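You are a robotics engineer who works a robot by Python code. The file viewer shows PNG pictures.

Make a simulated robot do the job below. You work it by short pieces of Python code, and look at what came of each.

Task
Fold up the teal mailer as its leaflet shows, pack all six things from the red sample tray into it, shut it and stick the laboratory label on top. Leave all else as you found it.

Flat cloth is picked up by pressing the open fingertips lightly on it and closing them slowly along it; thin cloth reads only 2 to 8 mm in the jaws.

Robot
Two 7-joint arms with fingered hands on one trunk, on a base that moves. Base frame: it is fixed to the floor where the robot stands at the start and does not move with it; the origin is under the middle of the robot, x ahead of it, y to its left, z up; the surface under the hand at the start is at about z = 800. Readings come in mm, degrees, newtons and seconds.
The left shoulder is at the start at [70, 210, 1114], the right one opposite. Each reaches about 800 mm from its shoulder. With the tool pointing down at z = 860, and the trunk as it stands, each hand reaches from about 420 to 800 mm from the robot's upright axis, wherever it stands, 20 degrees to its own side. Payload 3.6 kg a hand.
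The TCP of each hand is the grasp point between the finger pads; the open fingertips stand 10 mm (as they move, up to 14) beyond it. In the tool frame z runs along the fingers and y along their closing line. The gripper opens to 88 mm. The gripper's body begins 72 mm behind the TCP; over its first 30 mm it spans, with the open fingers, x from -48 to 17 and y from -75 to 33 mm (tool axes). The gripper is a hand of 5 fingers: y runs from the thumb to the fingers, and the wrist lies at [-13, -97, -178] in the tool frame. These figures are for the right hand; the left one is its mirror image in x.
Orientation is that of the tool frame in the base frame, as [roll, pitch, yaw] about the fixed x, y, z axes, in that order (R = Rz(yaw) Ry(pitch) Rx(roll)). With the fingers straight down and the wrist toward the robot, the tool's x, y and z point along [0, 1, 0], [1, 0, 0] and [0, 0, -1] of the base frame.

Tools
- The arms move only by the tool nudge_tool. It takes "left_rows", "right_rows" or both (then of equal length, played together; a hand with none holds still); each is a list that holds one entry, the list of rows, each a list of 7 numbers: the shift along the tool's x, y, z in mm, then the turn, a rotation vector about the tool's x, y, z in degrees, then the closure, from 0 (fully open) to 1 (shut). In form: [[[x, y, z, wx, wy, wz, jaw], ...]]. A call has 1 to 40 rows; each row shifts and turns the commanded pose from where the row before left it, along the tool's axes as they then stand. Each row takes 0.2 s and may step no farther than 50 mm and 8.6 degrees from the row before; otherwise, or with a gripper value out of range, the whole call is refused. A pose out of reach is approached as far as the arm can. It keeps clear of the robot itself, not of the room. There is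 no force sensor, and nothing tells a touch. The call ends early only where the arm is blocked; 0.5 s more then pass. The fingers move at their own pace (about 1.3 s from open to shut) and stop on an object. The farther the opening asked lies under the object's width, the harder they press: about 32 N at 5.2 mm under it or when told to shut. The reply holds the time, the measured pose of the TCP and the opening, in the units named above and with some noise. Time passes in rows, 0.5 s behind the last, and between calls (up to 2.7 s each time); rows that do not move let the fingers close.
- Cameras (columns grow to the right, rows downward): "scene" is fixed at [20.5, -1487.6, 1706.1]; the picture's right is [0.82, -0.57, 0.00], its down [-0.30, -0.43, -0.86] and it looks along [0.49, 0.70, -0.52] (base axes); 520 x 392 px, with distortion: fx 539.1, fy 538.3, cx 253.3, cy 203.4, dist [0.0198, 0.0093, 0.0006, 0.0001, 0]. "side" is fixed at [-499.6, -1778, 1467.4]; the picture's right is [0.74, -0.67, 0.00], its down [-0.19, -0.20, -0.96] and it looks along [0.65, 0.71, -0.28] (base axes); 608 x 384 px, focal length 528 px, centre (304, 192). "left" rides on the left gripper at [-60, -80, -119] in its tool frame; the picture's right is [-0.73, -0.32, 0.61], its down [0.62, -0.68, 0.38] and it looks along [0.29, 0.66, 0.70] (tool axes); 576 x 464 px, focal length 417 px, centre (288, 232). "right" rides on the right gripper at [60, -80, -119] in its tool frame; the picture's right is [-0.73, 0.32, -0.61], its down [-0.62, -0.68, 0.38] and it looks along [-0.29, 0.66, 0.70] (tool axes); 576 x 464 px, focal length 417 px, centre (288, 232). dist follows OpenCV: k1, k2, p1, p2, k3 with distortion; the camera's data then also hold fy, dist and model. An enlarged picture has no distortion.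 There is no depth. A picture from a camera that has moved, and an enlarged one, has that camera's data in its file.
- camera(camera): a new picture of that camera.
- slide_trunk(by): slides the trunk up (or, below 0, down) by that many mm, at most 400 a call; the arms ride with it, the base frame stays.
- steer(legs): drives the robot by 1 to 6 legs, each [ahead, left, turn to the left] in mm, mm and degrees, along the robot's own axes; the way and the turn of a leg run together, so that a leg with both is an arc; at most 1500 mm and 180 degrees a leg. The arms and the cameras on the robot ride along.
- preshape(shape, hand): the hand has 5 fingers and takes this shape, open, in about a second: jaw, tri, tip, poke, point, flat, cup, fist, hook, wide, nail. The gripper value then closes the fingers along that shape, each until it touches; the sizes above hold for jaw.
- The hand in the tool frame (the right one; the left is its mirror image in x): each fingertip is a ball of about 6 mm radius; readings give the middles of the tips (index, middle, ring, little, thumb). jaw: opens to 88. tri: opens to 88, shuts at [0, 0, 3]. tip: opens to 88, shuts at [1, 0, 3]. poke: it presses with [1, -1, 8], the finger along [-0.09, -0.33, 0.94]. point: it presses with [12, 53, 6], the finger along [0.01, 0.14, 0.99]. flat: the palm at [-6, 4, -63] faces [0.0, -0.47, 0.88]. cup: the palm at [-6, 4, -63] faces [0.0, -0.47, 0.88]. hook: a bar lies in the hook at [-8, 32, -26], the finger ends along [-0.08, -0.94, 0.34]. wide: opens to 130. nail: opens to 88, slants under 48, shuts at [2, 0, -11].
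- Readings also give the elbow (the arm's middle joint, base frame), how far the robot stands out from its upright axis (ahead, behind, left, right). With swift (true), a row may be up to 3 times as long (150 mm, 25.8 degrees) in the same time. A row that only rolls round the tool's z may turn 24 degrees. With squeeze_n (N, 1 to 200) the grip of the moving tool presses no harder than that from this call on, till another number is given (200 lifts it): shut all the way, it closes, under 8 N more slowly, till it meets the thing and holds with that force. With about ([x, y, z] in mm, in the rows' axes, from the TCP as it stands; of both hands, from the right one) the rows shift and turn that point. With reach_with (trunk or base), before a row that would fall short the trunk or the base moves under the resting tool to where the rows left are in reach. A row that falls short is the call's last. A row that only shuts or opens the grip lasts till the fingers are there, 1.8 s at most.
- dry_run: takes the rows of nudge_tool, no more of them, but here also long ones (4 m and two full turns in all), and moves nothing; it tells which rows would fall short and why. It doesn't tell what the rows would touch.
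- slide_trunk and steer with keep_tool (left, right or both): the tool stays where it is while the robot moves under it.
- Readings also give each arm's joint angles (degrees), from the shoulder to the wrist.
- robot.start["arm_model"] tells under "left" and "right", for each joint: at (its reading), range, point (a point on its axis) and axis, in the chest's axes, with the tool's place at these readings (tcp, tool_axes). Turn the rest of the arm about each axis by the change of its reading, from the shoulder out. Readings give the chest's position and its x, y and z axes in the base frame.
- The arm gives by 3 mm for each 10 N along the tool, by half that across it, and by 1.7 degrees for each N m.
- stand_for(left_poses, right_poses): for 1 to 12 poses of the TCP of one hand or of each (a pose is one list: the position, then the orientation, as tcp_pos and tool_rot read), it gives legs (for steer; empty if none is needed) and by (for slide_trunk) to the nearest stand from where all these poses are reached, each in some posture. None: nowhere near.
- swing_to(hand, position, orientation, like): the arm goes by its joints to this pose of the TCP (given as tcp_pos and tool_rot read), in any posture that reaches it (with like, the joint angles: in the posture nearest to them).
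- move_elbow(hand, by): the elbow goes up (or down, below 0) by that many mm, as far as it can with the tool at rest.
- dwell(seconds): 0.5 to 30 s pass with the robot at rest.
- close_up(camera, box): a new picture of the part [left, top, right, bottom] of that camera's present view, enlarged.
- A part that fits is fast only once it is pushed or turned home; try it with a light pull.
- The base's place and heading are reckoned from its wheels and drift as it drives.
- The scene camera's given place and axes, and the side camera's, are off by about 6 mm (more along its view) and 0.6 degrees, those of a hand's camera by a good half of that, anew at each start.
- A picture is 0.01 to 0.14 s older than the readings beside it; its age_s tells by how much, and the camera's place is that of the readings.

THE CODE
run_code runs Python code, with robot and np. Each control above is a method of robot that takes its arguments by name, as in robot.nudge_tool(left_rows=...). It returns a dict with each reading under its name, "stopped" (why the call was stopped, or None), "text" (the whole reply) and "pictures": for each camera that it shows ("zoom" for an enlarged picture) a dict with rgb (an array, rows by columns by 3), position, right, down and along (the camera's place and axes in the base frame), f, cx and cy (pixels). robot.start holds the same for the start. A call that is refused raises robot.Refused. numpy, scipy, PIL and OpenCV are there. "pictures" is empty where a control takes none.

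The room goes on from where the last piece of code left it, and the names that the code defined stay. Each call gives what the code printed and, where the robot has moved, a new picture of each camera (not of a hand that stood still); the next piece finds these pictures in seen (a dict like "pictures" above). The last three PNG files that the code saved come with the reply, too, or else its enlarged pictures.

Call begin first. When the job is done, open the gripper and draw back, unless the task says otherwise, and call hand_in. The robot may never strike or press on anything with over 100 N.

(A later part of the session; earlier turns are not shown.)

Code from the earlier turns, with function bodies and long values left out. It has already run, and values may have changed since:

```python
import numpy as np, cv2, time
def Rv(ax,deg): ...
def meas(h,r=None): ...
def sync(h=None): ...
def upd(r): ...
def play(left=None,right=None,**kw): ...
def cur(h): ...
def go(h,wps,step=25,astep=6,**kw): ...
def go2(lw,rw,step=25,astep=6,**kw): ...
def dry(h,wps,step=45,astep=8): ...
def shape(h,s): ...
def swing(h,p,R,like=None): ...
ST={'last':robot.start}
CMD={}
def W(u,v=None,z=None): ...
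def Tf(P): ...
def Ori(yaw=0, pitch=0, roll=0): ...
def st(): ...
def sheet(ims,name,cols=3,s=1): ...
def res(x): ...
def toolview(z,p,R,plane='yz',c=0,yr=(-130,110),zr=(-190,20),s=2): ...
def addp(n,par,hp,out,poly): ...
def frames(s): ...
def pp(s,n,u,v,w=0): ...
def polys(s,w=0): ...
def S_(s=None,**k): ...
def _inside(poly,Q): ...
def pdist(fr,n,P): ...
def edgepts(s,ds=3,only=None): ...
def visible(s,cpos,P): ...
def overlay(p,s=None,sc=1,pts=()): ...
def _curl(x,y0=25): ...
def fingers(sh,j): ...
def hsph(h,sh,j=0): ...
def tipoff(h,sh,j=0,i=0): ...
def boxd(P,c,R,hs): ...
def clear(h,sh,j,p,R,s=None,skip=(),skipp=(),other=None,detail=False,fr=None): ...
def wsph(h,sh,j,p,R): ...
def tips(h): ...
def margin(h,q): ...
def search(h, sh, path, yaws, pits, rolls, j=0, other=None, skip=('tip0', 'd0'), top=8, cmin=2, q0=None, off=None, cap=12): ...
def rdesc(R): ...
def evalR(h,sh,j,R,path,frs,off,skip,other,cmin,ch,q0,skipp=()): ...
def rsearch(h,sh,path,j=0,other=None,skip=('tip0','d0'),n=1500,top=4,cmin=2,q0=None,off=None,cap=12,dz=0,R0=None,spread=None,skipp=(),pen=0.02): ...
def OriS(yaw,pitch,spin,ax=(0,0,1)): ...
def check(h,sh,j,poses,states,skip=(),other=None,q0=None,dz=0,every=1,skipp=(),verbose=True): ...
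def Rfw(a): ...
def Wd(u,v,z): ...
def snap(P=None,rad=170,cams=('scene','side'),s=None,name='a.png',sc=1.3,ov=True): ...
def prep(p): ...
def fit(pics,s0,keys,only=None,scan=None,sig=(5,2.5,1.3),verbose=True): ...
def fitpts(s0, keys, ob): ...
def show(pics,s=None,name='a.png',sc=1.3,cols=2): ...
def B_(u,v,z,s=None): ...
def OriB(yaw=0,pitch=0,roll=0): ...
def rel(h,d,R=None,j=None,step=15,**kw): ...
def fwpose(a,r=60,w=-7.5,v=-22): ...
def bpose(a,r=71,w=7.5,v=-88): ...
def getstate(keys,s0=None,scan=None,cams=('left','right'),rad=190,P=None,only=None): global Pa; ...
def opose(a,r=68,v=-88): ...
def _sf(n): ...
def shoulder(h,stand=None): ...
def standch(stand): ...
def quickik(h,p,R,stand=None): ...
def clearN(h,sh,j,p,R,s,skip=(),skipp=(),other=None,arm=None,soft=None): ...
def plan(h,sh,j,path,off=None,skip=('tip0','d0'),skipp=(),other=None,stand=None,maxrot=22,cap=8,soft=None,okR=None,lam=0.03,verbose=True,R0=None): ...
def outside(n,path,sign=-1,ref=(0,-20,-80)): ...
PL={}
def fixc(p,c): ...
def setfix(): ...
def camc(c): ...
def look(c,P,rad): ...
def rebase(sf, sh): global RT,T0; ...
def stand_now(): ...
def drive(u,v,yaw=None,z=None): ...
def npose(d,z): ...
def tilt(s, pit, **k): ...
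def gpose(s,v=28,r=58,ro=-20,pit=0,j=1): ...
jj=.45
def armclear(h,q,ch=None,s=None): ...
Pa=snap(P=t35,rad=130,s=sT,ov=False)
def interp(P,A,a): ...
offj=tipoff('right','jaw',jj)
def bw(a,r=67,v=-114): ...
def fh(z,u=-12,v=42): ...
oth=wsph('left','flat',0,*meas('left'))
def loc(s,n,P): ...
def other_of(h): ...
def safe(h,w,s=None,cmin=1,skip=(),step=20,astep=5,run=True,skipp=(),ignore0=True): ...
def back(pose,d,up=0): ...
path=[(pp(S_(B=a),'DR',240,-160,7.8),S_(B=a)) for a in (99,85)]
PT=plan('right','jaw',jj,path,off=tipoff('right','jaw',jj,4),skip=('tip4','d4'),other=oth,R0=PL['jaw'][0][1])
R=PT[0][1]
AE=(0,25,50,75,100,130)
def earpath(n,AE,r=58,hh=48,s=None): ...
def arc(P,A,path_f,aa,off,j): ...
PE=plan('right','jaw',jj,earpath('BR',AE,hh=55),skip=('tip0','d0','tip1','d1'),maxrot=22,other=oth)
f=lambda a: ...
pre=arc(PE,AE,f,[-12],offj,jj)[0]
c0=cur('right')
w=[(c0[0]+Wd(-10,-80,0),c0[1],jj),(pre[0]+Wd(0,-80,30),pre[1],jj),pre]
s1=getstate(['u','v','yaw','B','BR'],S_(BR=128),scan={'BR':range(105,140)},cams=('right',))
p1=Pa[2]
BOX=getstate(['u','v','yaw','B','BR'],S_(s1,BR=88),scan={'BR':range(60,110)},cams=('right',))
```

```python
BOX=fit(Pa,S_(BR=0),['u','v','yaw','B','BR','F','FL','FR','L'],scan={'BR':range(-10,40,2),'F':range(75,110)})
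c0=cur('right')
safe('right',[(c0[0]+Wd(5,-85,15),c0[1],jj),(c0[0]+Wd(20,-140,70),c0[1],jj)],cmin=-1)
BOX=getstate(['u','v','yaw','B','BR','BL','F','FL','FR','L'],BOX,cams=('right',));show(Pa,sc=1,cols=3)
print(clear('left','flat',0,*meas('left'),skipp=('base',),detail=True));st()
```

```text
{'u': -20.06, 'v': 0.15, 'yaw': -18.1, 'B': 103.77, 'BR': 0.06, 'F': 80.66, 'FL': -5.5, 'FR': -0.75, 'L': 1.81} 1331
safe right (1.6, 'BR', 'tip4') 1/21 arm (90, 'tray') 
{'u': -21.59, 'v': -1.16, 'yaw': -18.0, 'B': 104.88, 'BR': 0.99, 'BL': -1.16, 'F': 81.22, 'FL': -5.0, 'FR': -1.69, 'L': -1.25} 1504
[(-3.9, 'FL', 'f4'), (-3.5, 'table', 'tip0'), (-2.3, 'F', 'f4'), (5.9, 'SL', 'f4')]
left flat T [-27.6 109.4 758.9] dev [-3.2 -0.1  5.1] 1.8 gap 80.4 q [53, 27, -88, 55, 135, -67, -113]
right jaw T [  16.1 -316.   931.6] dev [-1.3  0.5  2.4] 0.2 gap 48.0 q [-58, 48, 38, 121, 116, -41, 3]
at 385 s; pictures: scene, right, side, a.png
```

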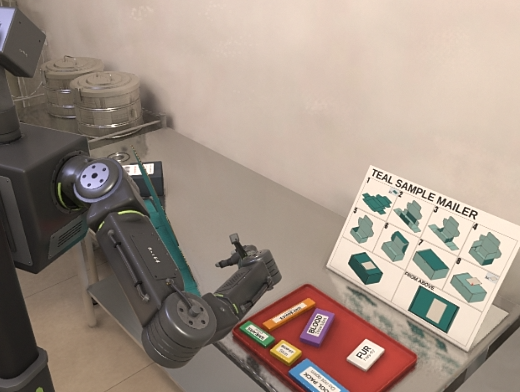

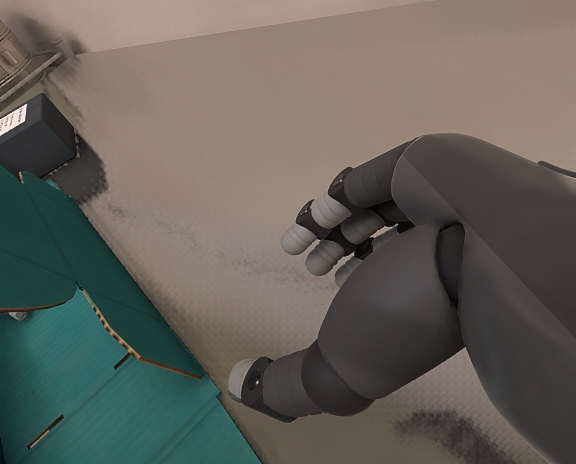

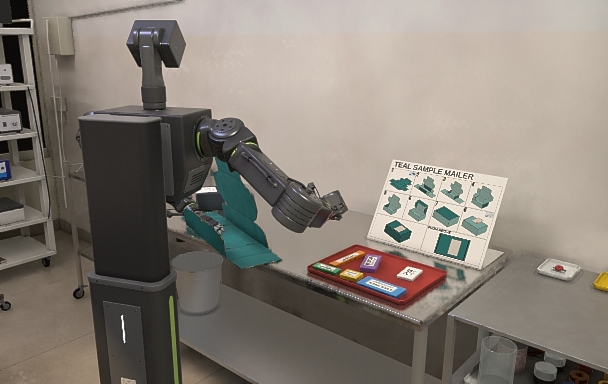

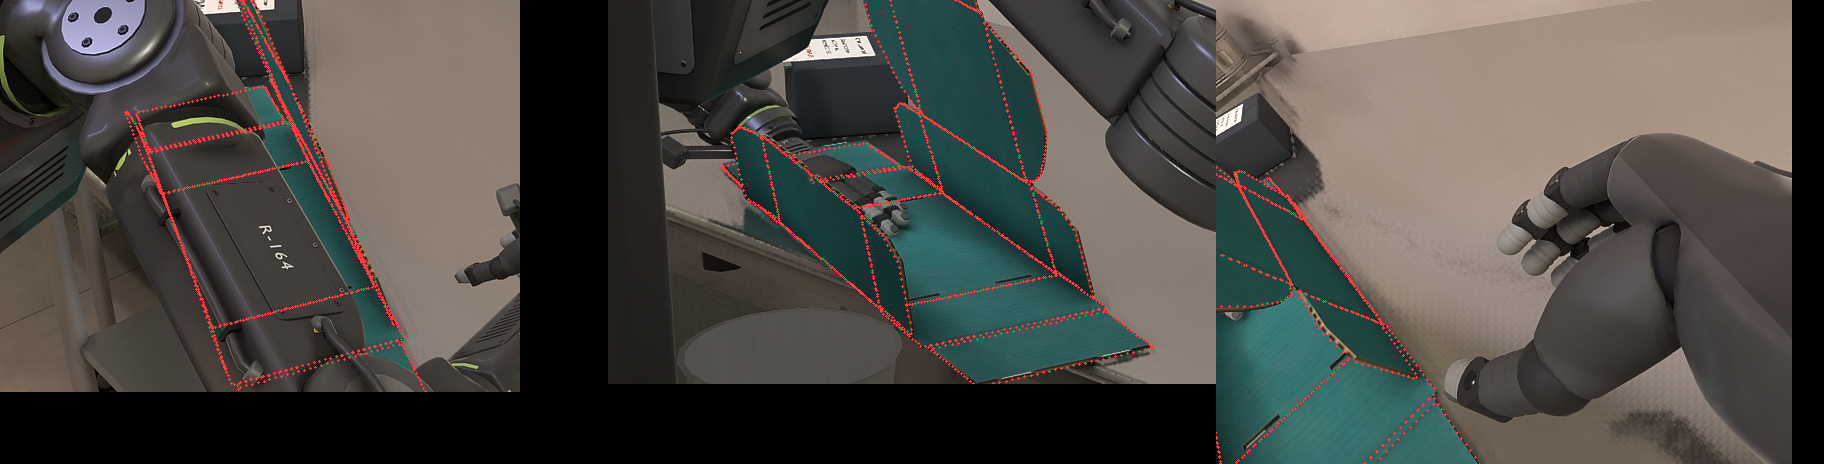

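```python
c0=cur('left')
w=[(c0[0]+Wd(3,0,14),None,0,4),(c0[0]+Wd(25,10,35),Rv([0,0,1],-8)@c0[1],0,8),(c0[0]+Wd(5,60,130),Rv([0,0,1],-8)@c0[1],0),(c0[0]+Wd(-40,120,220),Ori(-50,20),0)]
safe('left',w,cmin=-9,skipp=('base',),step=12)
shape('left','jaw')
c0=cur('right');safe('right',[(c0[0]+Wd(30,-10,70),None,0)])
drive(*stand_now()[:2],z=1260)
upd(robot.steer(legs=[[-60,0,0]]));sync()
st();print(stand_now(),Tf(ST['last']['left_elbow']).round(),Tf(ST['last']['right_elbow']).round())
```

```text
safe left (-3.8, 'table', 'tip0') 0/36 arm (34, 'FL') 
safe right (88.6, 'tray', 'f3') 0/10 arm (160, 'tray') 
stand [-402.5 -145.2 1258.8   24.3]
left jaw T [-122.8  205.  1014.2] dev [0. 0. 0.] 0.0 gap 80.8 q [70, 72, -87, 107, 134, -41, -70]
right jaw T [  -6.7 -349.4 1039.9] dev [0. 0. 0.] 0.0 gap 81.7 q [-50, 46, 48, 122, 110, -55, 19]
[-456.1 -170.8 1259.3   24.4] [-497.  354. 1222.] [-338. -608. 1118.]
at 398 s; pictures: scene, right, left, side
```

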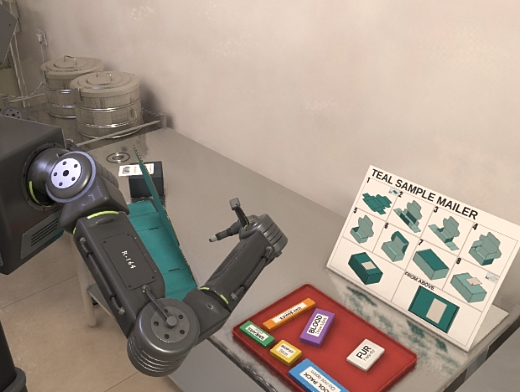

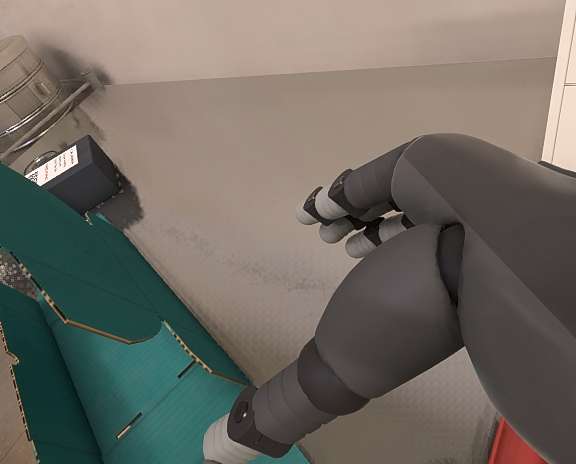

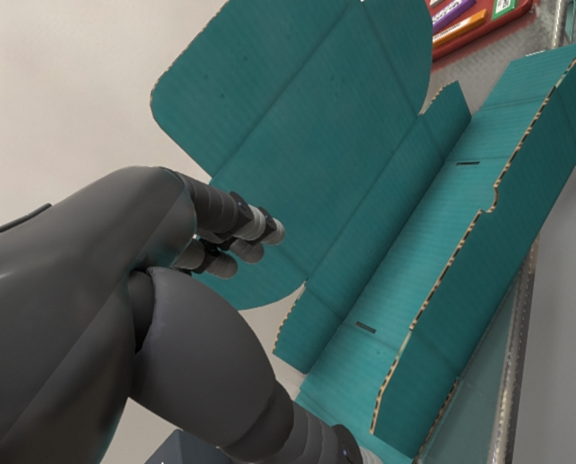

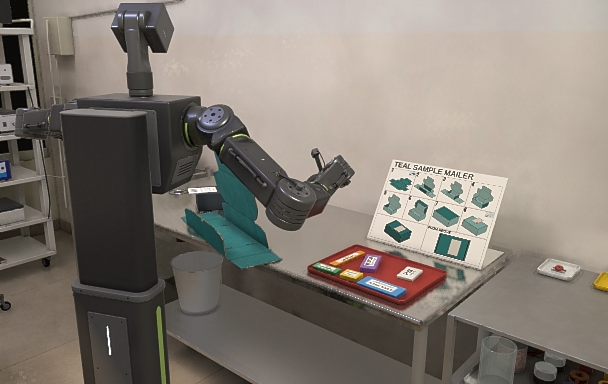

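```python
shape('right','jaw')
sf=getstate(['u','v','yaw','B','F','FL','L'],BOX,cams=())
drive(-596,-171,0);drive(-596,-20);drive(-525,-20)
swing('right',W(-130,-260,1010),Ori(35,10),like=[85,65,-105,120,50,-45,45])
safe('left',[(W(-120,200,1020),Ori(-30,10),0)]);st()
BOX=sf
Ph=[camc('left'),camc('right')]
sf=getstate(['u','v','yaw','B','F','FL','L'],BOX,cams=(),P=B_(20,0,900),rad=230)
sh_=fit(Ph,sf,['u','v','yaw'],scan={'yaw':sf['yaw']+np.arange(-3,3.1,.5)},sig=(9,5,2.5,1.3));show(Ph+Pa,sh_,sc=.8,cols=4)
rebase(sf,sh_);BOX=sf
```

```text
{'u': -21.23, 'v': -1.58, 'yaw': -18.01, 'B': 104.86, 'F': 81.1, 'FL': -1.47, 'L': -2.11} 1285
stand [-596.8 -170.3 1258.9   -0.5]
stand [-595.9  -21.  1258.1   -0.5]
stand [-525.2  -19.4 1259.3   -0.4]
safe left (74.5, 'DL', 'tip2') 0/12 arm (235, 'K') 
left jaw T [-118.4  199.  1018.6] dev [ 1.6 -1.  -1.4] 0.5 gap 80.8 q [72, 86, -93, 140, 41, -38, 45]
right jaw T [-130.2 -260.1 1010.8] dev [-0.2 -0.1  0.8] 0.4 gap 81.7 q [53, 90, -75, 137, 54, -31, 27]
{'u': -20.56, 'v': -0.48, 'yaw': -17.97, 'B': 104.09, 'F': 82.8, 'FL': -2.23, 'L': -0.01} 1243
{'u': -19.72, 'v': -4.25, 'yaw': -17.94} 1187
drift 0.8 -3.8 0.03
at 420 s; pictures: scene, right, left, side, a.png
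```

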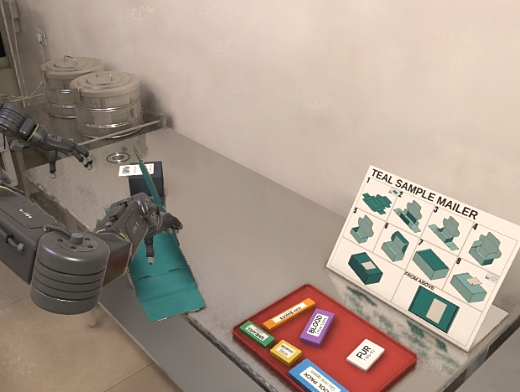

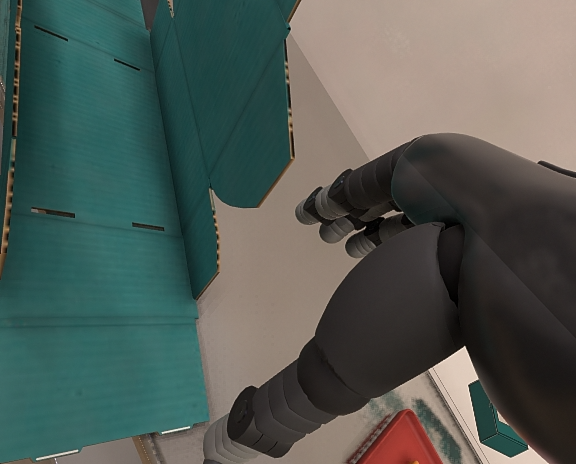

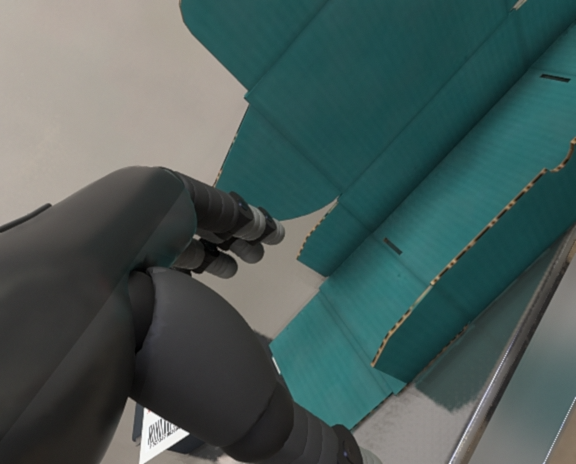

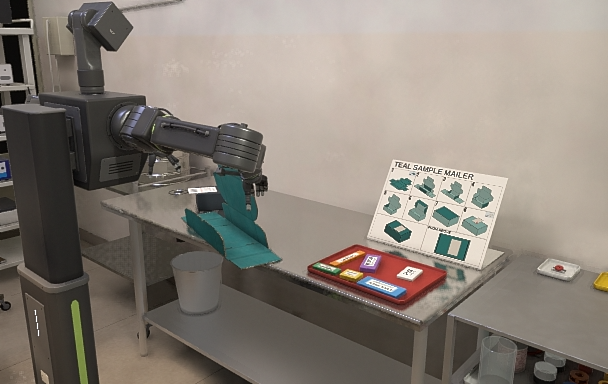

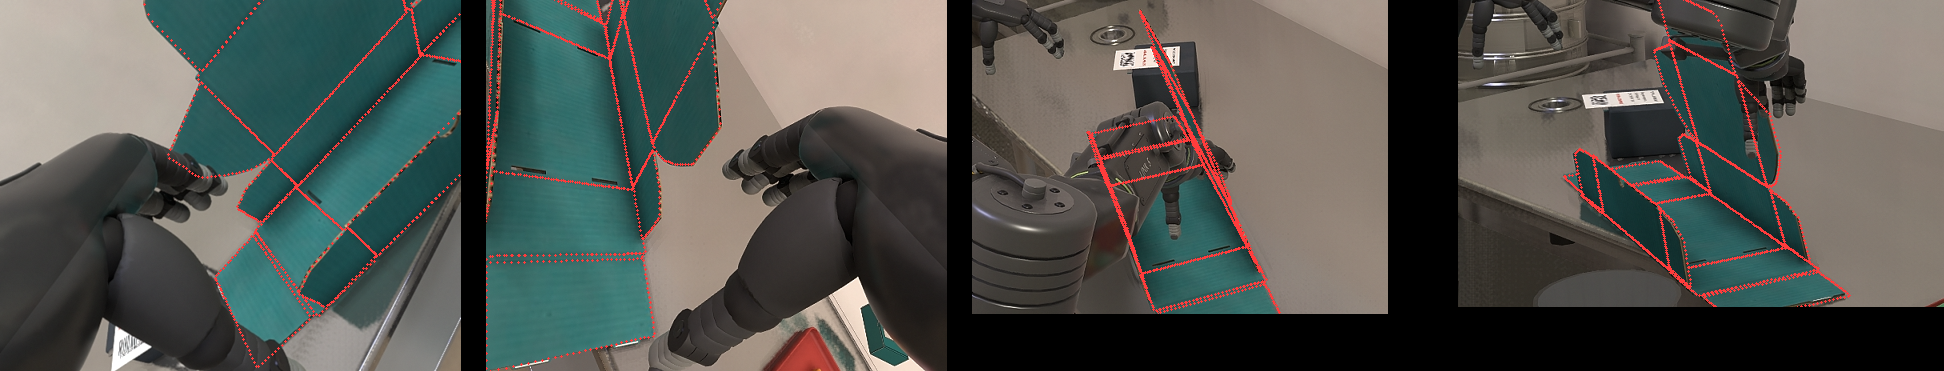

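```python
shape('left','poke');shape('right','poke')
def press2(s,z,pl=(30,238),pr=(30,-238),yl=-35,yr=35,pit=8):
    out=[]
    for h,pt,y in (('left',pl,yl),('right',pr,yr)):
        R=Ori(y,pit);out.append((B_(pt[0],pt[1],z,s)-R@tipoff(h,'poke'),R,0))
    return out
a=press2(BOX,870);b=press2(BOX,816)
safe('left',[a[0],b[0]]);safe('right',[a[1],b[1]])
c=press2(BOX,807);go2([c[0]],[c[1]],step=2);st()
goal=S_(u=2,v=-25,yaw=0)
ss=[S_(**{k:BOX[k]+(goal[k]-BOX[k])*t for k in('u','v','yaw')}) for t in np.linspace(0,1,14)[1:]]
play(left=[press2(s,807)[0] for s in ss],right=[press2(s,807)[1] for s in ss]);st()
c=press2(goal,860);go2([c[0]],[c[1]],step=12)
BOX=getstate(['u','v','yaw','B','F','L'],goal,scan={'yaw':np.arange(-18,4,1),'u':range(-25,10,2),'v':range(-35,0,2)},P=B_(20,0,900),rad=230);show(Pa,sc=.8,cols=4)
```

```text
safe left (7.0, 'IL', 'tip0') 38/39 arm (107, 'disp') 
safe right (7.0, 'IR', 'tip0') 26/27 arm (135, 'DR') 
left poke T [ 84.6 217.3 812.2] dev [ 2.3 -1.2  3.2] 0.3 gap 0.0 q [60, 42, -96, 63, 108, -14, -33]
right poke T [ -64.3 -238.5  810.8] dev [ 0.2 -0.5  1.8] 0.4 gap 0.1 q [37, 60, -77, 101, 32, -19, 31]
left poke T [ 35.7 215.6 811. ] dev [2.7 0.8 2. ] 0.4 gap 0.0 q [80, 42, -135, 78, 114, 8, -19]
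right poke T [  33.3 -263.4  811.4] dev [0.3 1.4 2.4] 0.4 gap 0.1 q [75, 46, -126, 77, 73, 2, 16]
{'u': -11.37, 'v': -14.9, 'yaw': -6.31, 'B': 101.41, 'F': 82.89, 'L': 0.96} 1701
at 439 s; pictures: scene, right, left, side, a.png
```

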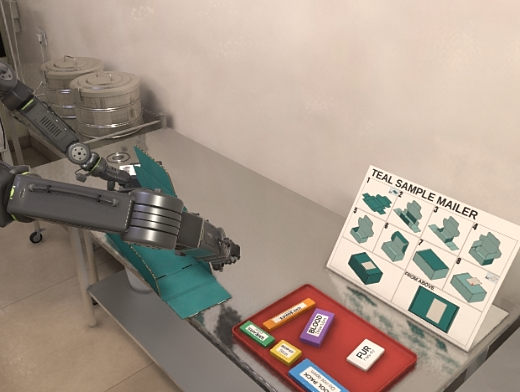

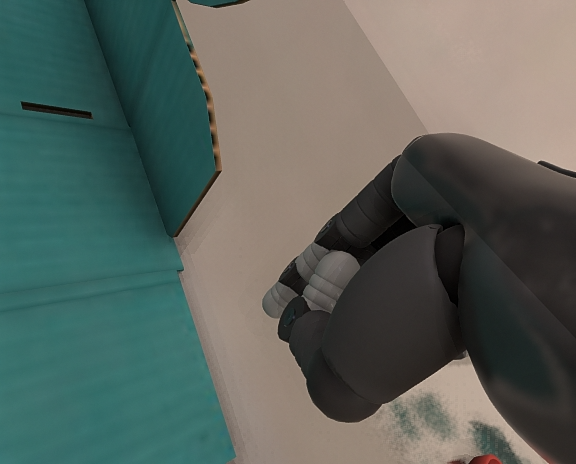

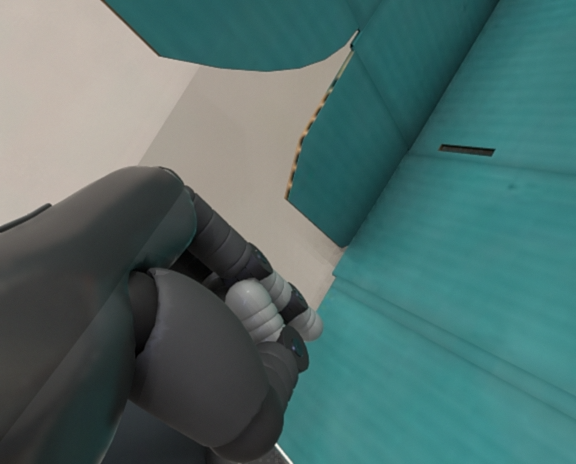

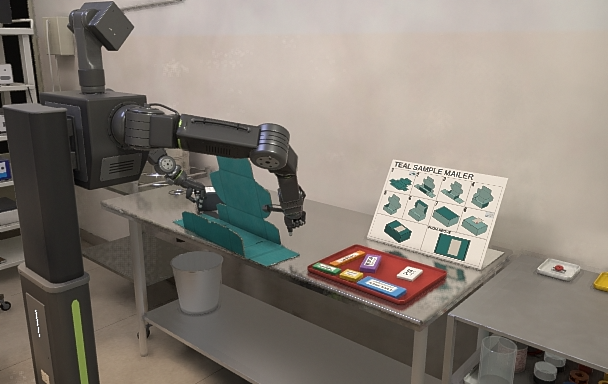

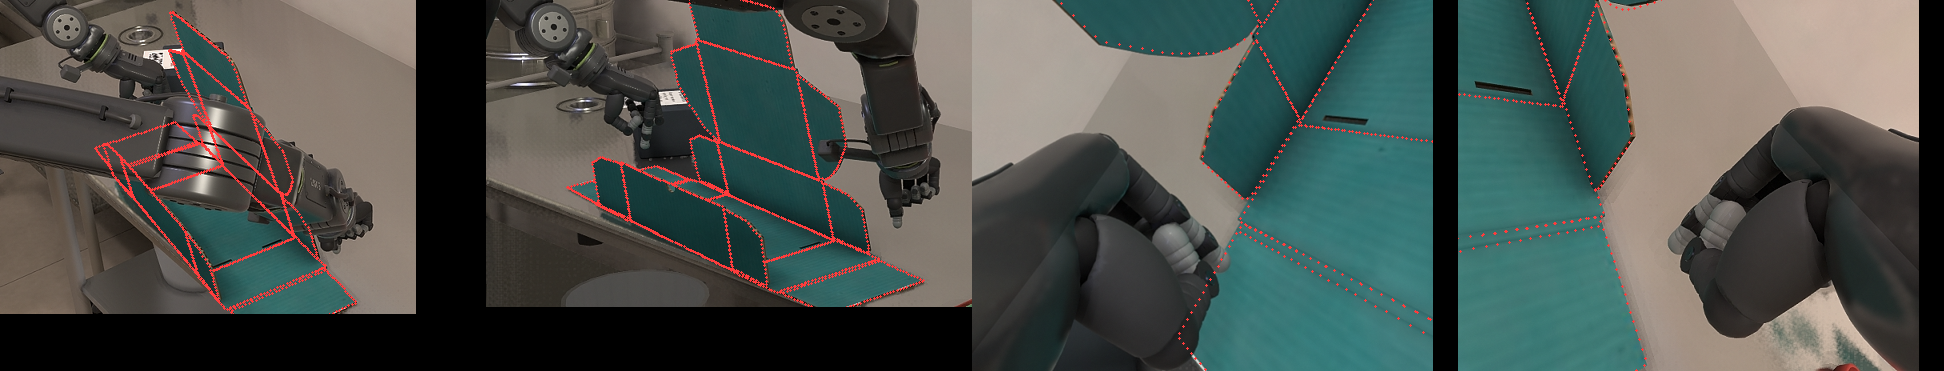

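```python
def slide2(goal,z=805,pit=24,pl=(10,238),pr=(10,-238),yl=-40,yr=40):
    kw=dict(pl=pl,pr=pr,yl=yl,yr=yr,pit=pit)
    a=press2(BOX,860,**kw);b=press2(BOX,816,**kw)
    safe('left',[a[0],b[0]]);safe('right',[a[1],b[1]])
    c=press2(BOX,z,**kw);go2([c[0]],[c[1]],step=2)
    ss=[S_(**{k:BOX[k]+(goal[k]-BOX[k])*t for k in('u','v','yaw')}) for t in np.linspace(0,1,12)[1:]]
    play(left=[press2(s,z,**kw)[0] for s in ss],right=[press2(s,z,**kw)[1] for s in ss]);st()
    c=press2(goal,860,**kw);go2([c[0]],[c[1]],step=12)
goal=S_(u=2,v=-25,yaw=0);slide2(goal)
BOX=getstate(['u','v','yaw','B','F','L'],goal,scan={'yaw':np.arange(-8,4,1),'u':range(-15,10,2),'v':range(-35,-8,2)},P=B_(20,0,900),rad=230)
shape('left','wide');upd(robot.dwell(seconds=.5));print(ST['last']['left_fingertips'],ST['last']['left_finger_gap'])
p,R=meas('left');z=look('scene',p+R@[0,0,-40],90);z2=look('side',p+R@[0,0,-40],90);sheet([z['rgb'],z2['rgb']],'a.png',2)
```

```text
safe left (7.0, 'IL', 'tip0') 10/11 arm (103, 'table') 
safe right (7.0, 'IR', 'tip0') 13/14 arm (103, 'tray') 
left poke T [ 14.7 212.8 809.7] dev [ 2.  -2.3  2.9] 0.5 gap 0.0 q [23, 48, -51, 78, 122, -16, -76]
right poke T [  12.1 -265.3  809. ] dev [-0.6 -0.2  2.2] 0.5 gap 0.1 q [55, 53, -102, 76, 46, 17, 24]
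{'u': -4.34, 'v': -23.13, 'yaw': -0.43, 'B': 101.11, 'F': 82.49, 'L': 0.83} 1931
[[-5.2, 69.2, -13.0], [8.4, 70.0, -11.6], [22.9, 70.8, -13.5], [39.2, 65.9, -32.8], [-0.5, -71.1, -12.8]] 129.2
at 452 s; pictures: scene, right, left, side, a.png
```

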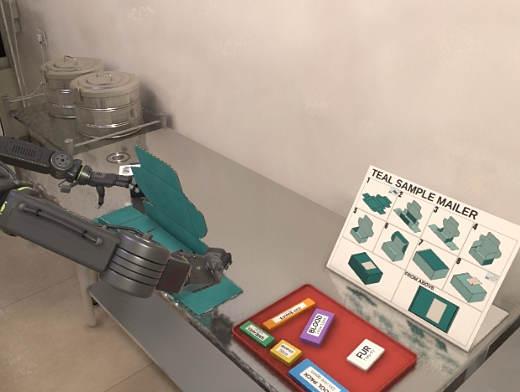

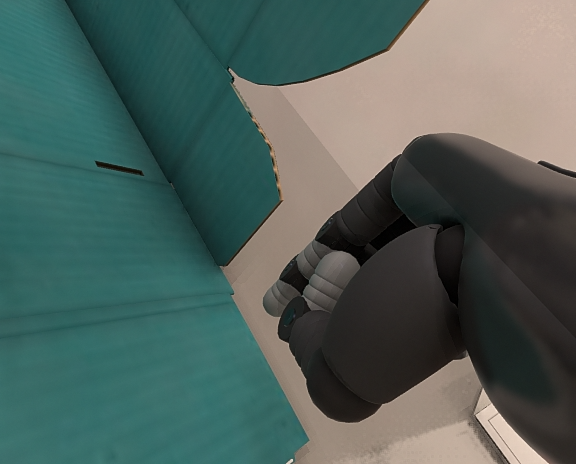

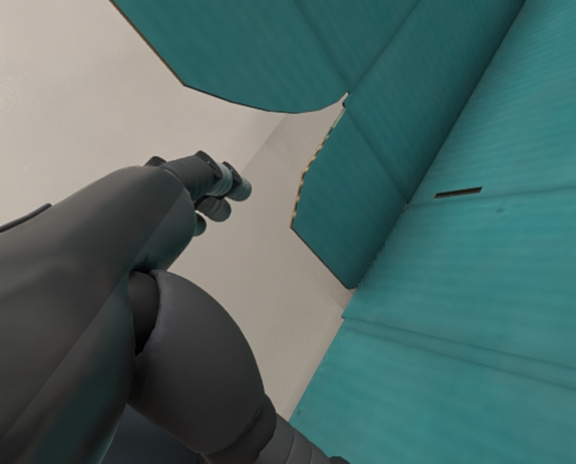

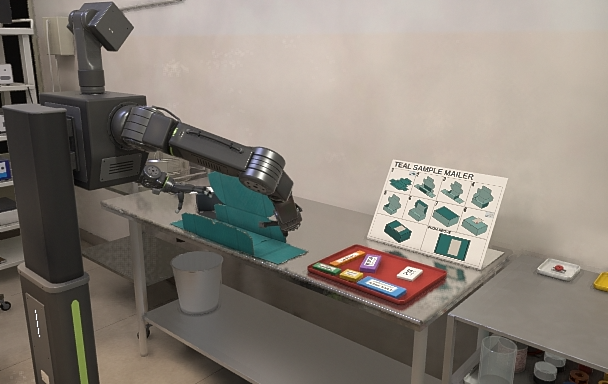

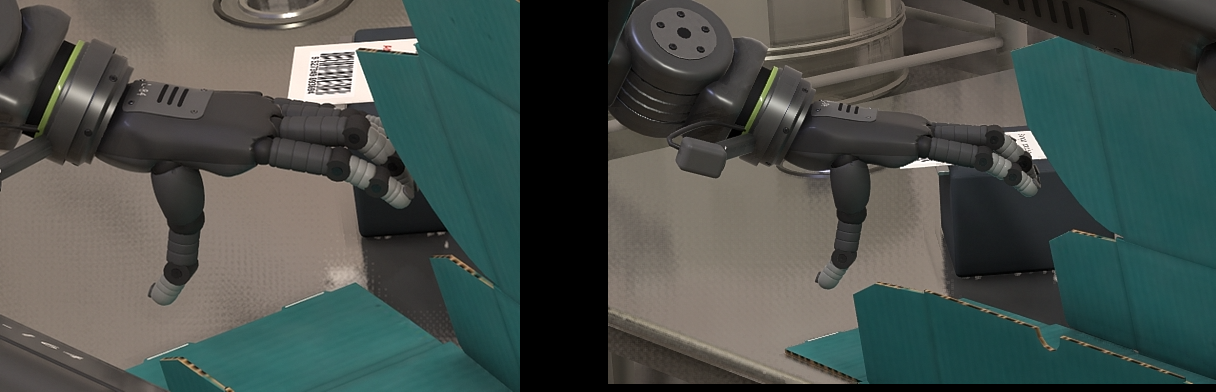

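```python
shape('left','jaw')
SKP=('tip0','d0')
path=[(pp(S_(B=a),'L',270,-75,7.5),S_(B=a)) for a in (101,87)]
PT=plan('right','poke',0,path,skip=SKP,R0=Ori(30,50));R=PT[0][1]
pre=(PT[0][0]+Wd(-15,0,0),R,0);c0=cur('right')
safe('right',[(c0[0]+Wd(-40,-10,110),None,0),(pre[0]+Wd(-50,-40,0),R,0),pre])
go('right',PT,step=6);go('right',[(PT[1][0]+Wd(-60,0,0),R,0)],step=15)
BOX=getstate(['u','v','yaw','B','F','L'],S_(B=89),scan={'B':range(80,102)},P=B_(20,0,900),rad=230)
for h in('left','right'):print(Tf(ST['last'][h+'_elbow']).round())
st()
```

```text
right poke 0 clear [8, 8] reach [52, 45] rot [0]
     z[0.97, 0.16, -0.2] y[0.17, 0.19, 0.97] -> z[0.97, 0.16, -0.2] y[0.17, 0.19, 0.97] -> z[0.97, 0.16, -0.2] y[0.17, 0.19, 0.97]
safe right (14.3, 'L', 'tip0') 41/42 arm (59, 'FR') 
{'u': -4.74, 'v': -22.61, 'yaw': -0.37, 'B': 86.97, 'F': 82.84, 'L': 1.1} 1750
[-340.  442. 1111.]
[-462. -219.  951.]
left jaw T [ 13.7 215.2 860.5] dev [ 1.1  0.2 -1.3] 0.3 gap 82.6 q [33, 58, -64, 89, 115, -10, -58]
right poke T [  11.2 -101.3  994.2] dev [-0.3 -0.4 -1.1] 0.2 gap 0.1 q [-6, 0, -12, 99, -12, 22, 2]
at 463 s; pictures: scene, right, left, side, 511_zoom.png, 512_zoom.png
```

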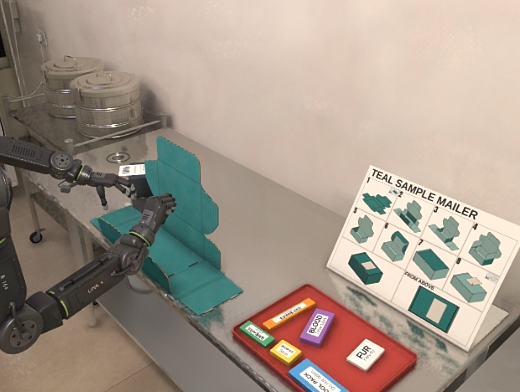

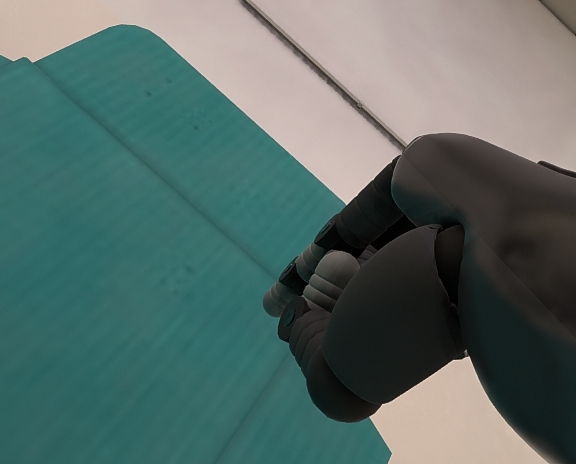

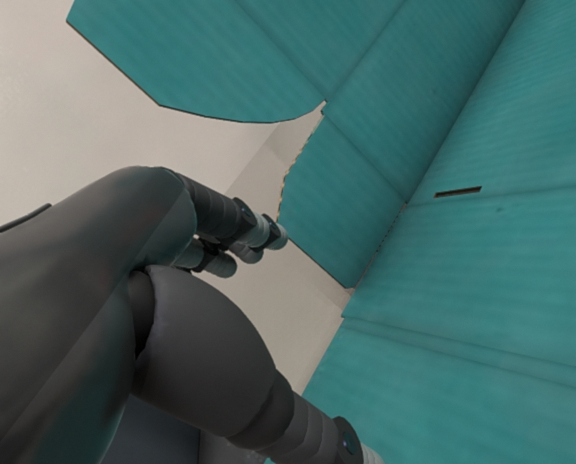

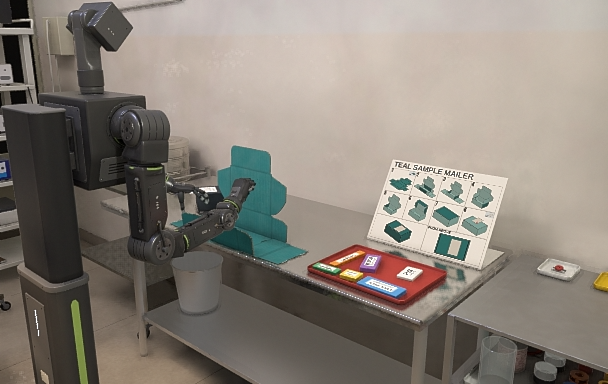

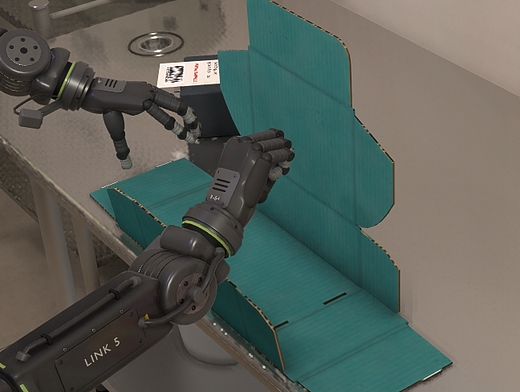

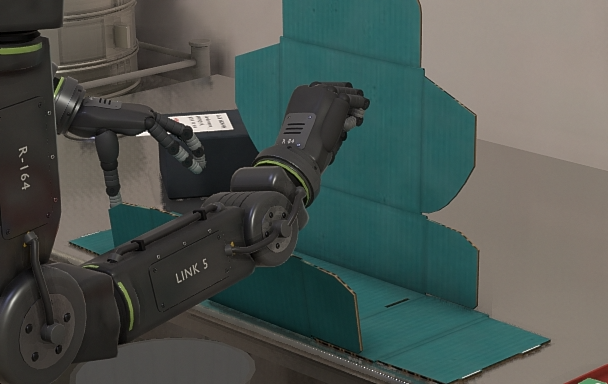

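```python
BOX.update(L=1,BR=0,BL=0,FL=0,FR=0)
Rl=OriB(0,0,0);pl=B_(14,-30,812)
print(clear('left','jaw',0,pl,Rl,S_(B=90,BR=135),skipp=('base','table'),detail=True),quickik('left',pl[None],Rl[None])[0])
oth=wsph('left','jaw',0,pl,Rl)
AE=(0,25,50,75,100,132)
sB=S_(B=89)
for sh,j in (('poke',0),('point',0)):
    PL[sh]=plan('right',sh,j,earpath('BR',AE,r=60,hh=20,s=sB),skip=SKP,maxrot=22,other=oth)
```

```text
[(1.0, 'B', 'f1'), (3.0, 'table', 'tip0'), (18.5, 'BR', 'f0'), (21.6, 'L', 'f1')] [24.93]
right poke 0 clear [3, 6, 7, 8, 7, 4] reach [5, 15, 24, 31, 34, 31] rot [2, 3, 3, 3, 2]
     z[0.05, 0.73, -0.68] y[0.96, 0.14, 0.22] -> z[0.15, 0.69, -0.71] y[0.93, 0.14, 0.33] -> z[0.21, 0.72, -0.66] y[0.93, 0.06, 0.37]
right point 0 clear [1, 5, 8, 8, 8, 8] reach [1, 10, 22, 31, 37, 37] rot [7, 4, 2, 3, 2]
     z[-0.18, 0.9, -0.39] y[0.1, -0.38, -0.92] -> z[-0.04, 0.97, -0.25] y[0.15, -0.24, -0.96] -> z[0.03, 0.97, -0.24] y[0.2, -0.25, -0.95]
at 463 s; pictures: none, as the robot has not moved
```

```python
c0=cur('right')
safe('right',[(W(-60,-330,980),Ori(50,35),0)])
safe('left',[(W(-30,190,960),Ori(-20,5),0),(B_(0,-20,950),Rl,0),(B_(8,-30,890),Rl,0),(B_(12,-30,820),Rl,0)])
drive(*stand_now()[:2],z=1260)
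go('left',[(B_(13,-30,813),Rl,0,5),(B_(13,-30,803.5),Rl,0,2)]);st();print(loc(BOX,'base',tips('left')))
oth=other_of('right');offp=tipoff('right','poke')
PE=plan('right','poke',0,earpath('BR',AE,r=60,hh=20,s=sB),skip=SKP,maxrot=22,other=oth)
f=lambda a:earpath('BR',[a],r=60,hh=20,s=sB)[0][0]
pre=arc(PE,AE,f,[-9],offp,0)[0]
safe('right',[(pre[0]+Wd(0,-60,50),pre[1],0),(pre[0]+Wd(0,-30,0),pre[1],0),pre])
print(dry('right',arc(PE,AE,f,range(0,133,22),offp,0)))
```

```text
safe right (43.7, 'F', 'cam') 0/31 arm (66, 'FR') 
safe left (5.1, 'B', 'f1') 60/61 arm (158, 'table') 
stand [-523.7  -17.6 1261.9   -0.4]
left jaw T [  8.  -53.4 810.3] dev [-0.1 -0.7  6.8] 1.3 gap 86.6 q [61, 8, -102, 74, 23, -63, 92]
right poke T [ -60.4 -329.5  981.7] dev [-0.1 -0.4  0.8] 0.2 gap 0.1 q [16, 82, -45, 101, -5, 31, 68]
[[ 60.2 -34.8   6.8]
 [ 63.3 -21.3   7.7]
 [ 63.2  -7.2   9.6]
 [ 60.3   5.1  25.5]
 [-37.  -30.9   7. ]]
right poke 0 clear [3, 6, 7, 8, 7, 4] reach [6, 14, 23, 29, 31, 28] rot [3, 4, 2, 2, 4]
     z[0.06, 0.73, -0.68] y[0.97, 0.13, 0.22] -> z[0.13, 0.7, -0.7] y[0.93, 0.15, 0.33] -> z[0.2, 0.74, -0.64] y[0.92, 0.08, 0.38]
safe right (-1.0, 'BR', 'd4') 36/37 arm (45, 'tray') 
Traceback (most recent call last):
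  File "code81", line 11, in <module>
    safe('right',[(pre[0]+Wd(0,-60,50),pre[1],0),(pre[0]+Wd(0,-30,0),pre[1],0),pre])
    ~~~~^^^^^^^^^^^^^^^^^^^^^^^^^^^^^^^^^^^^^^^^^^^^^^^^^^^^^^^^^^^^^^^^^^^^^^^^^^^^
  File "code70", line 15, in safe
    if not ok: raise RuntimeError('not safe')
               ^^^^^^^^^^^^^^^^^^^^^^^^^^^^^^
RuntimeError: not safe
at 476 s; pictures: scene, right, left, side
```

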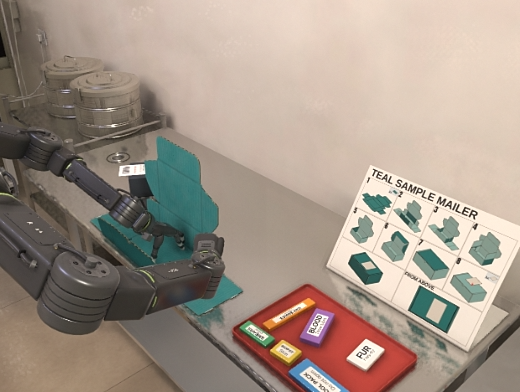

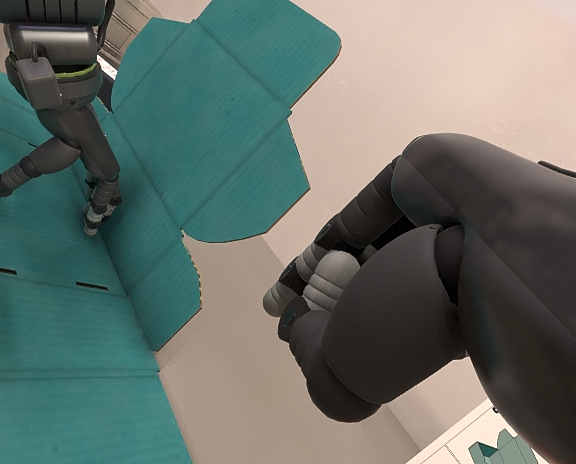

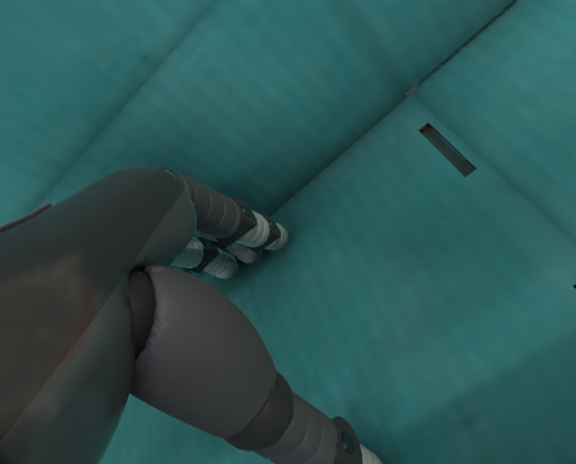

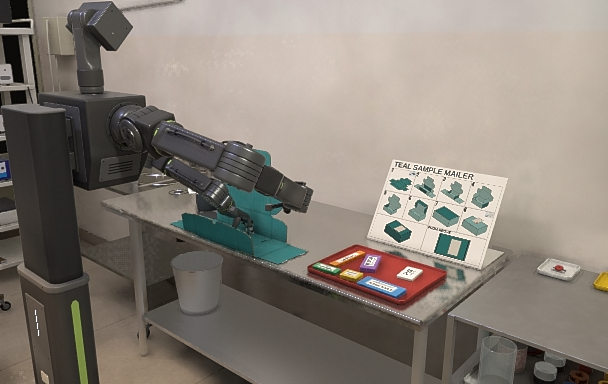

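```python
f=lambda a:earpath('BR',[a],r=63,hh=20,s=sB)[0][0]
pre=arc(PE,AE,f,[-6],offp,0)[0]
safe('right',[(pre[0]+Wd(0,-60,50),pre[1],0),(pre[0]+Wd(0,-30,0),pre[1],0),pre],cmin=0)
go('right',arc(PE,AE,f,range(0,51,10),offp,0),step=6);st()
s1=getstate(['u','v','yaw','B','BR'],S_(BR=45),scan={'BR':range(0,60,2)});show(Pa,s1,sc=.8,cols=4)
```

```text
safe right (3.1, 'BR', 'd4') 36/37 arm (45, 'tray') 
left jaw T [  8.2 -54.1 810.2] dev [ 0.1 -1.4  6.7] 1.2 gap 77.8 q [61, 8, -102, 74, 23, -63, 92]
right poke T [  28.2 -189.5  821.9] dev [-0.3 -3.1 -0.5] 0.4 gap 0.1 q [34, 42, -65, 67, -19, 21, 111]
{'u': -3.55, 'v': -23.29, 'yaw': -0.16, 'B': 92.02, 'BR': 49.44} 1384
at 484 s; pictures: scene, right, left, side, a.png
```

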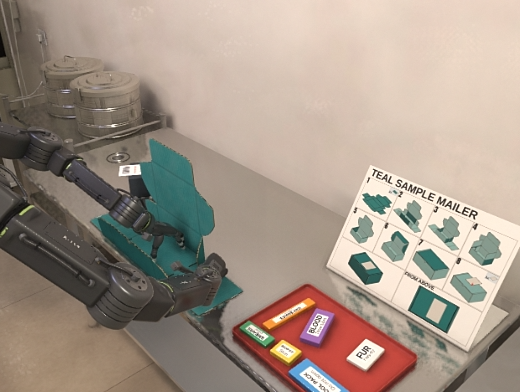

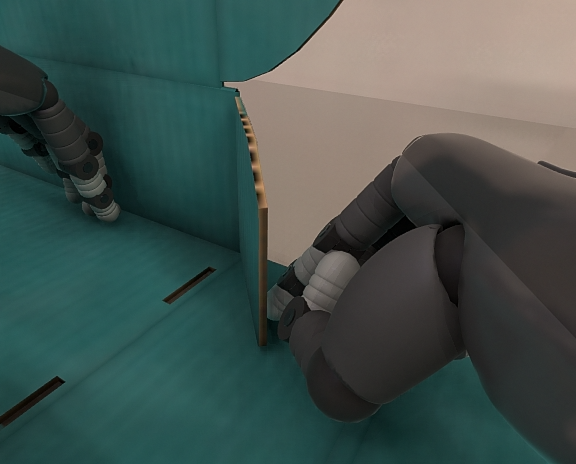

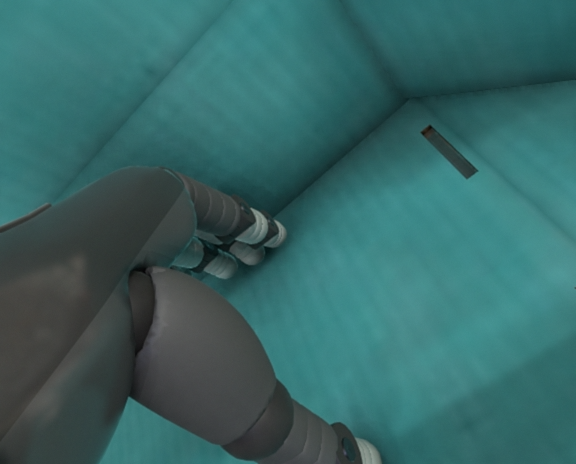

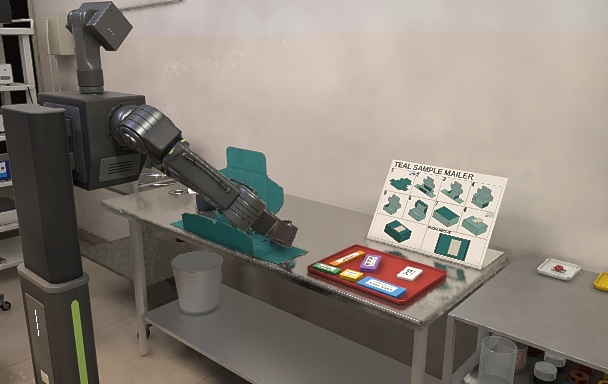

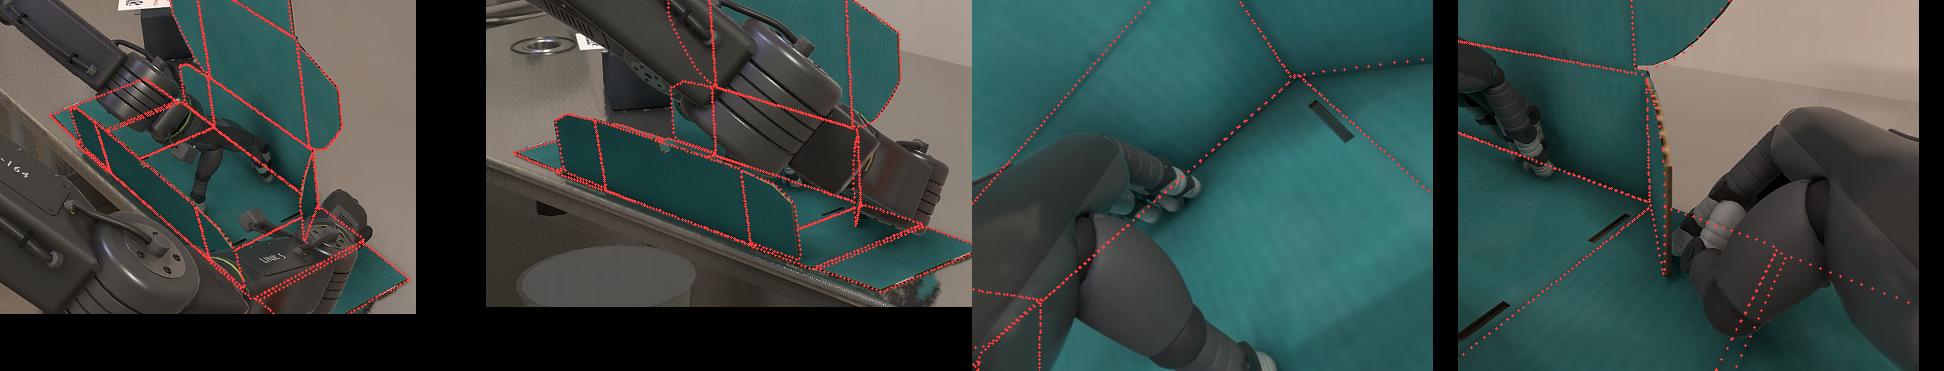

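```python
f=lambda a:earpath('BR',[a],r=np.interp(a,[40,90],[63,59]),hh=20,s=S_(s1,B=91))[0][0]
go('right',arc(PE,AE,f,list(range(60,131,10))+[134],offp,0),step=6);st()
s1=getstate(['u','v','yaw','B','BR'],S_(s1,BR=130),scan={'BR':range(110,145,1)});p1=Pa[2]
go('right',arc(PE,AE,f,range(120,59,-10),offp,0),step=8);upd(robot.dwell(seconds=.5))
BOX=getstate(['u','v','yaw','B','BR'],S_(s1,BR=88),scan={'BR':range(62,110)})
sheet([overlay(p1,s1),overlay(Pa[2]),overlay(Pa[3])],'a.png',3)
```

```text
left jaw T [  8.7 -54.2 811.5] dev [ 0.6 -1.5  8. ] 1.6 gap 77.5 q [61, 8, -102, 74, 23, -63, 92]
right poke T [  23.5 -108.5  819.2] dev [-2.  -3.4 -1.4] 0.5 gap 0.1 q [25, 32, -55, 71, -18, 13, 101]
{'u': -3.25, 'v': -22.96, 'yaw': -0.09, 'B': 91.5, 'BR': 124.61} 1142
{'u': -3.5, 'v': -24.15, 'yaw': -0.39, 'B': 91.6, 'BR': 96.76} 1400
at 497 s; pictures: scene, right, left, side, a.png
```

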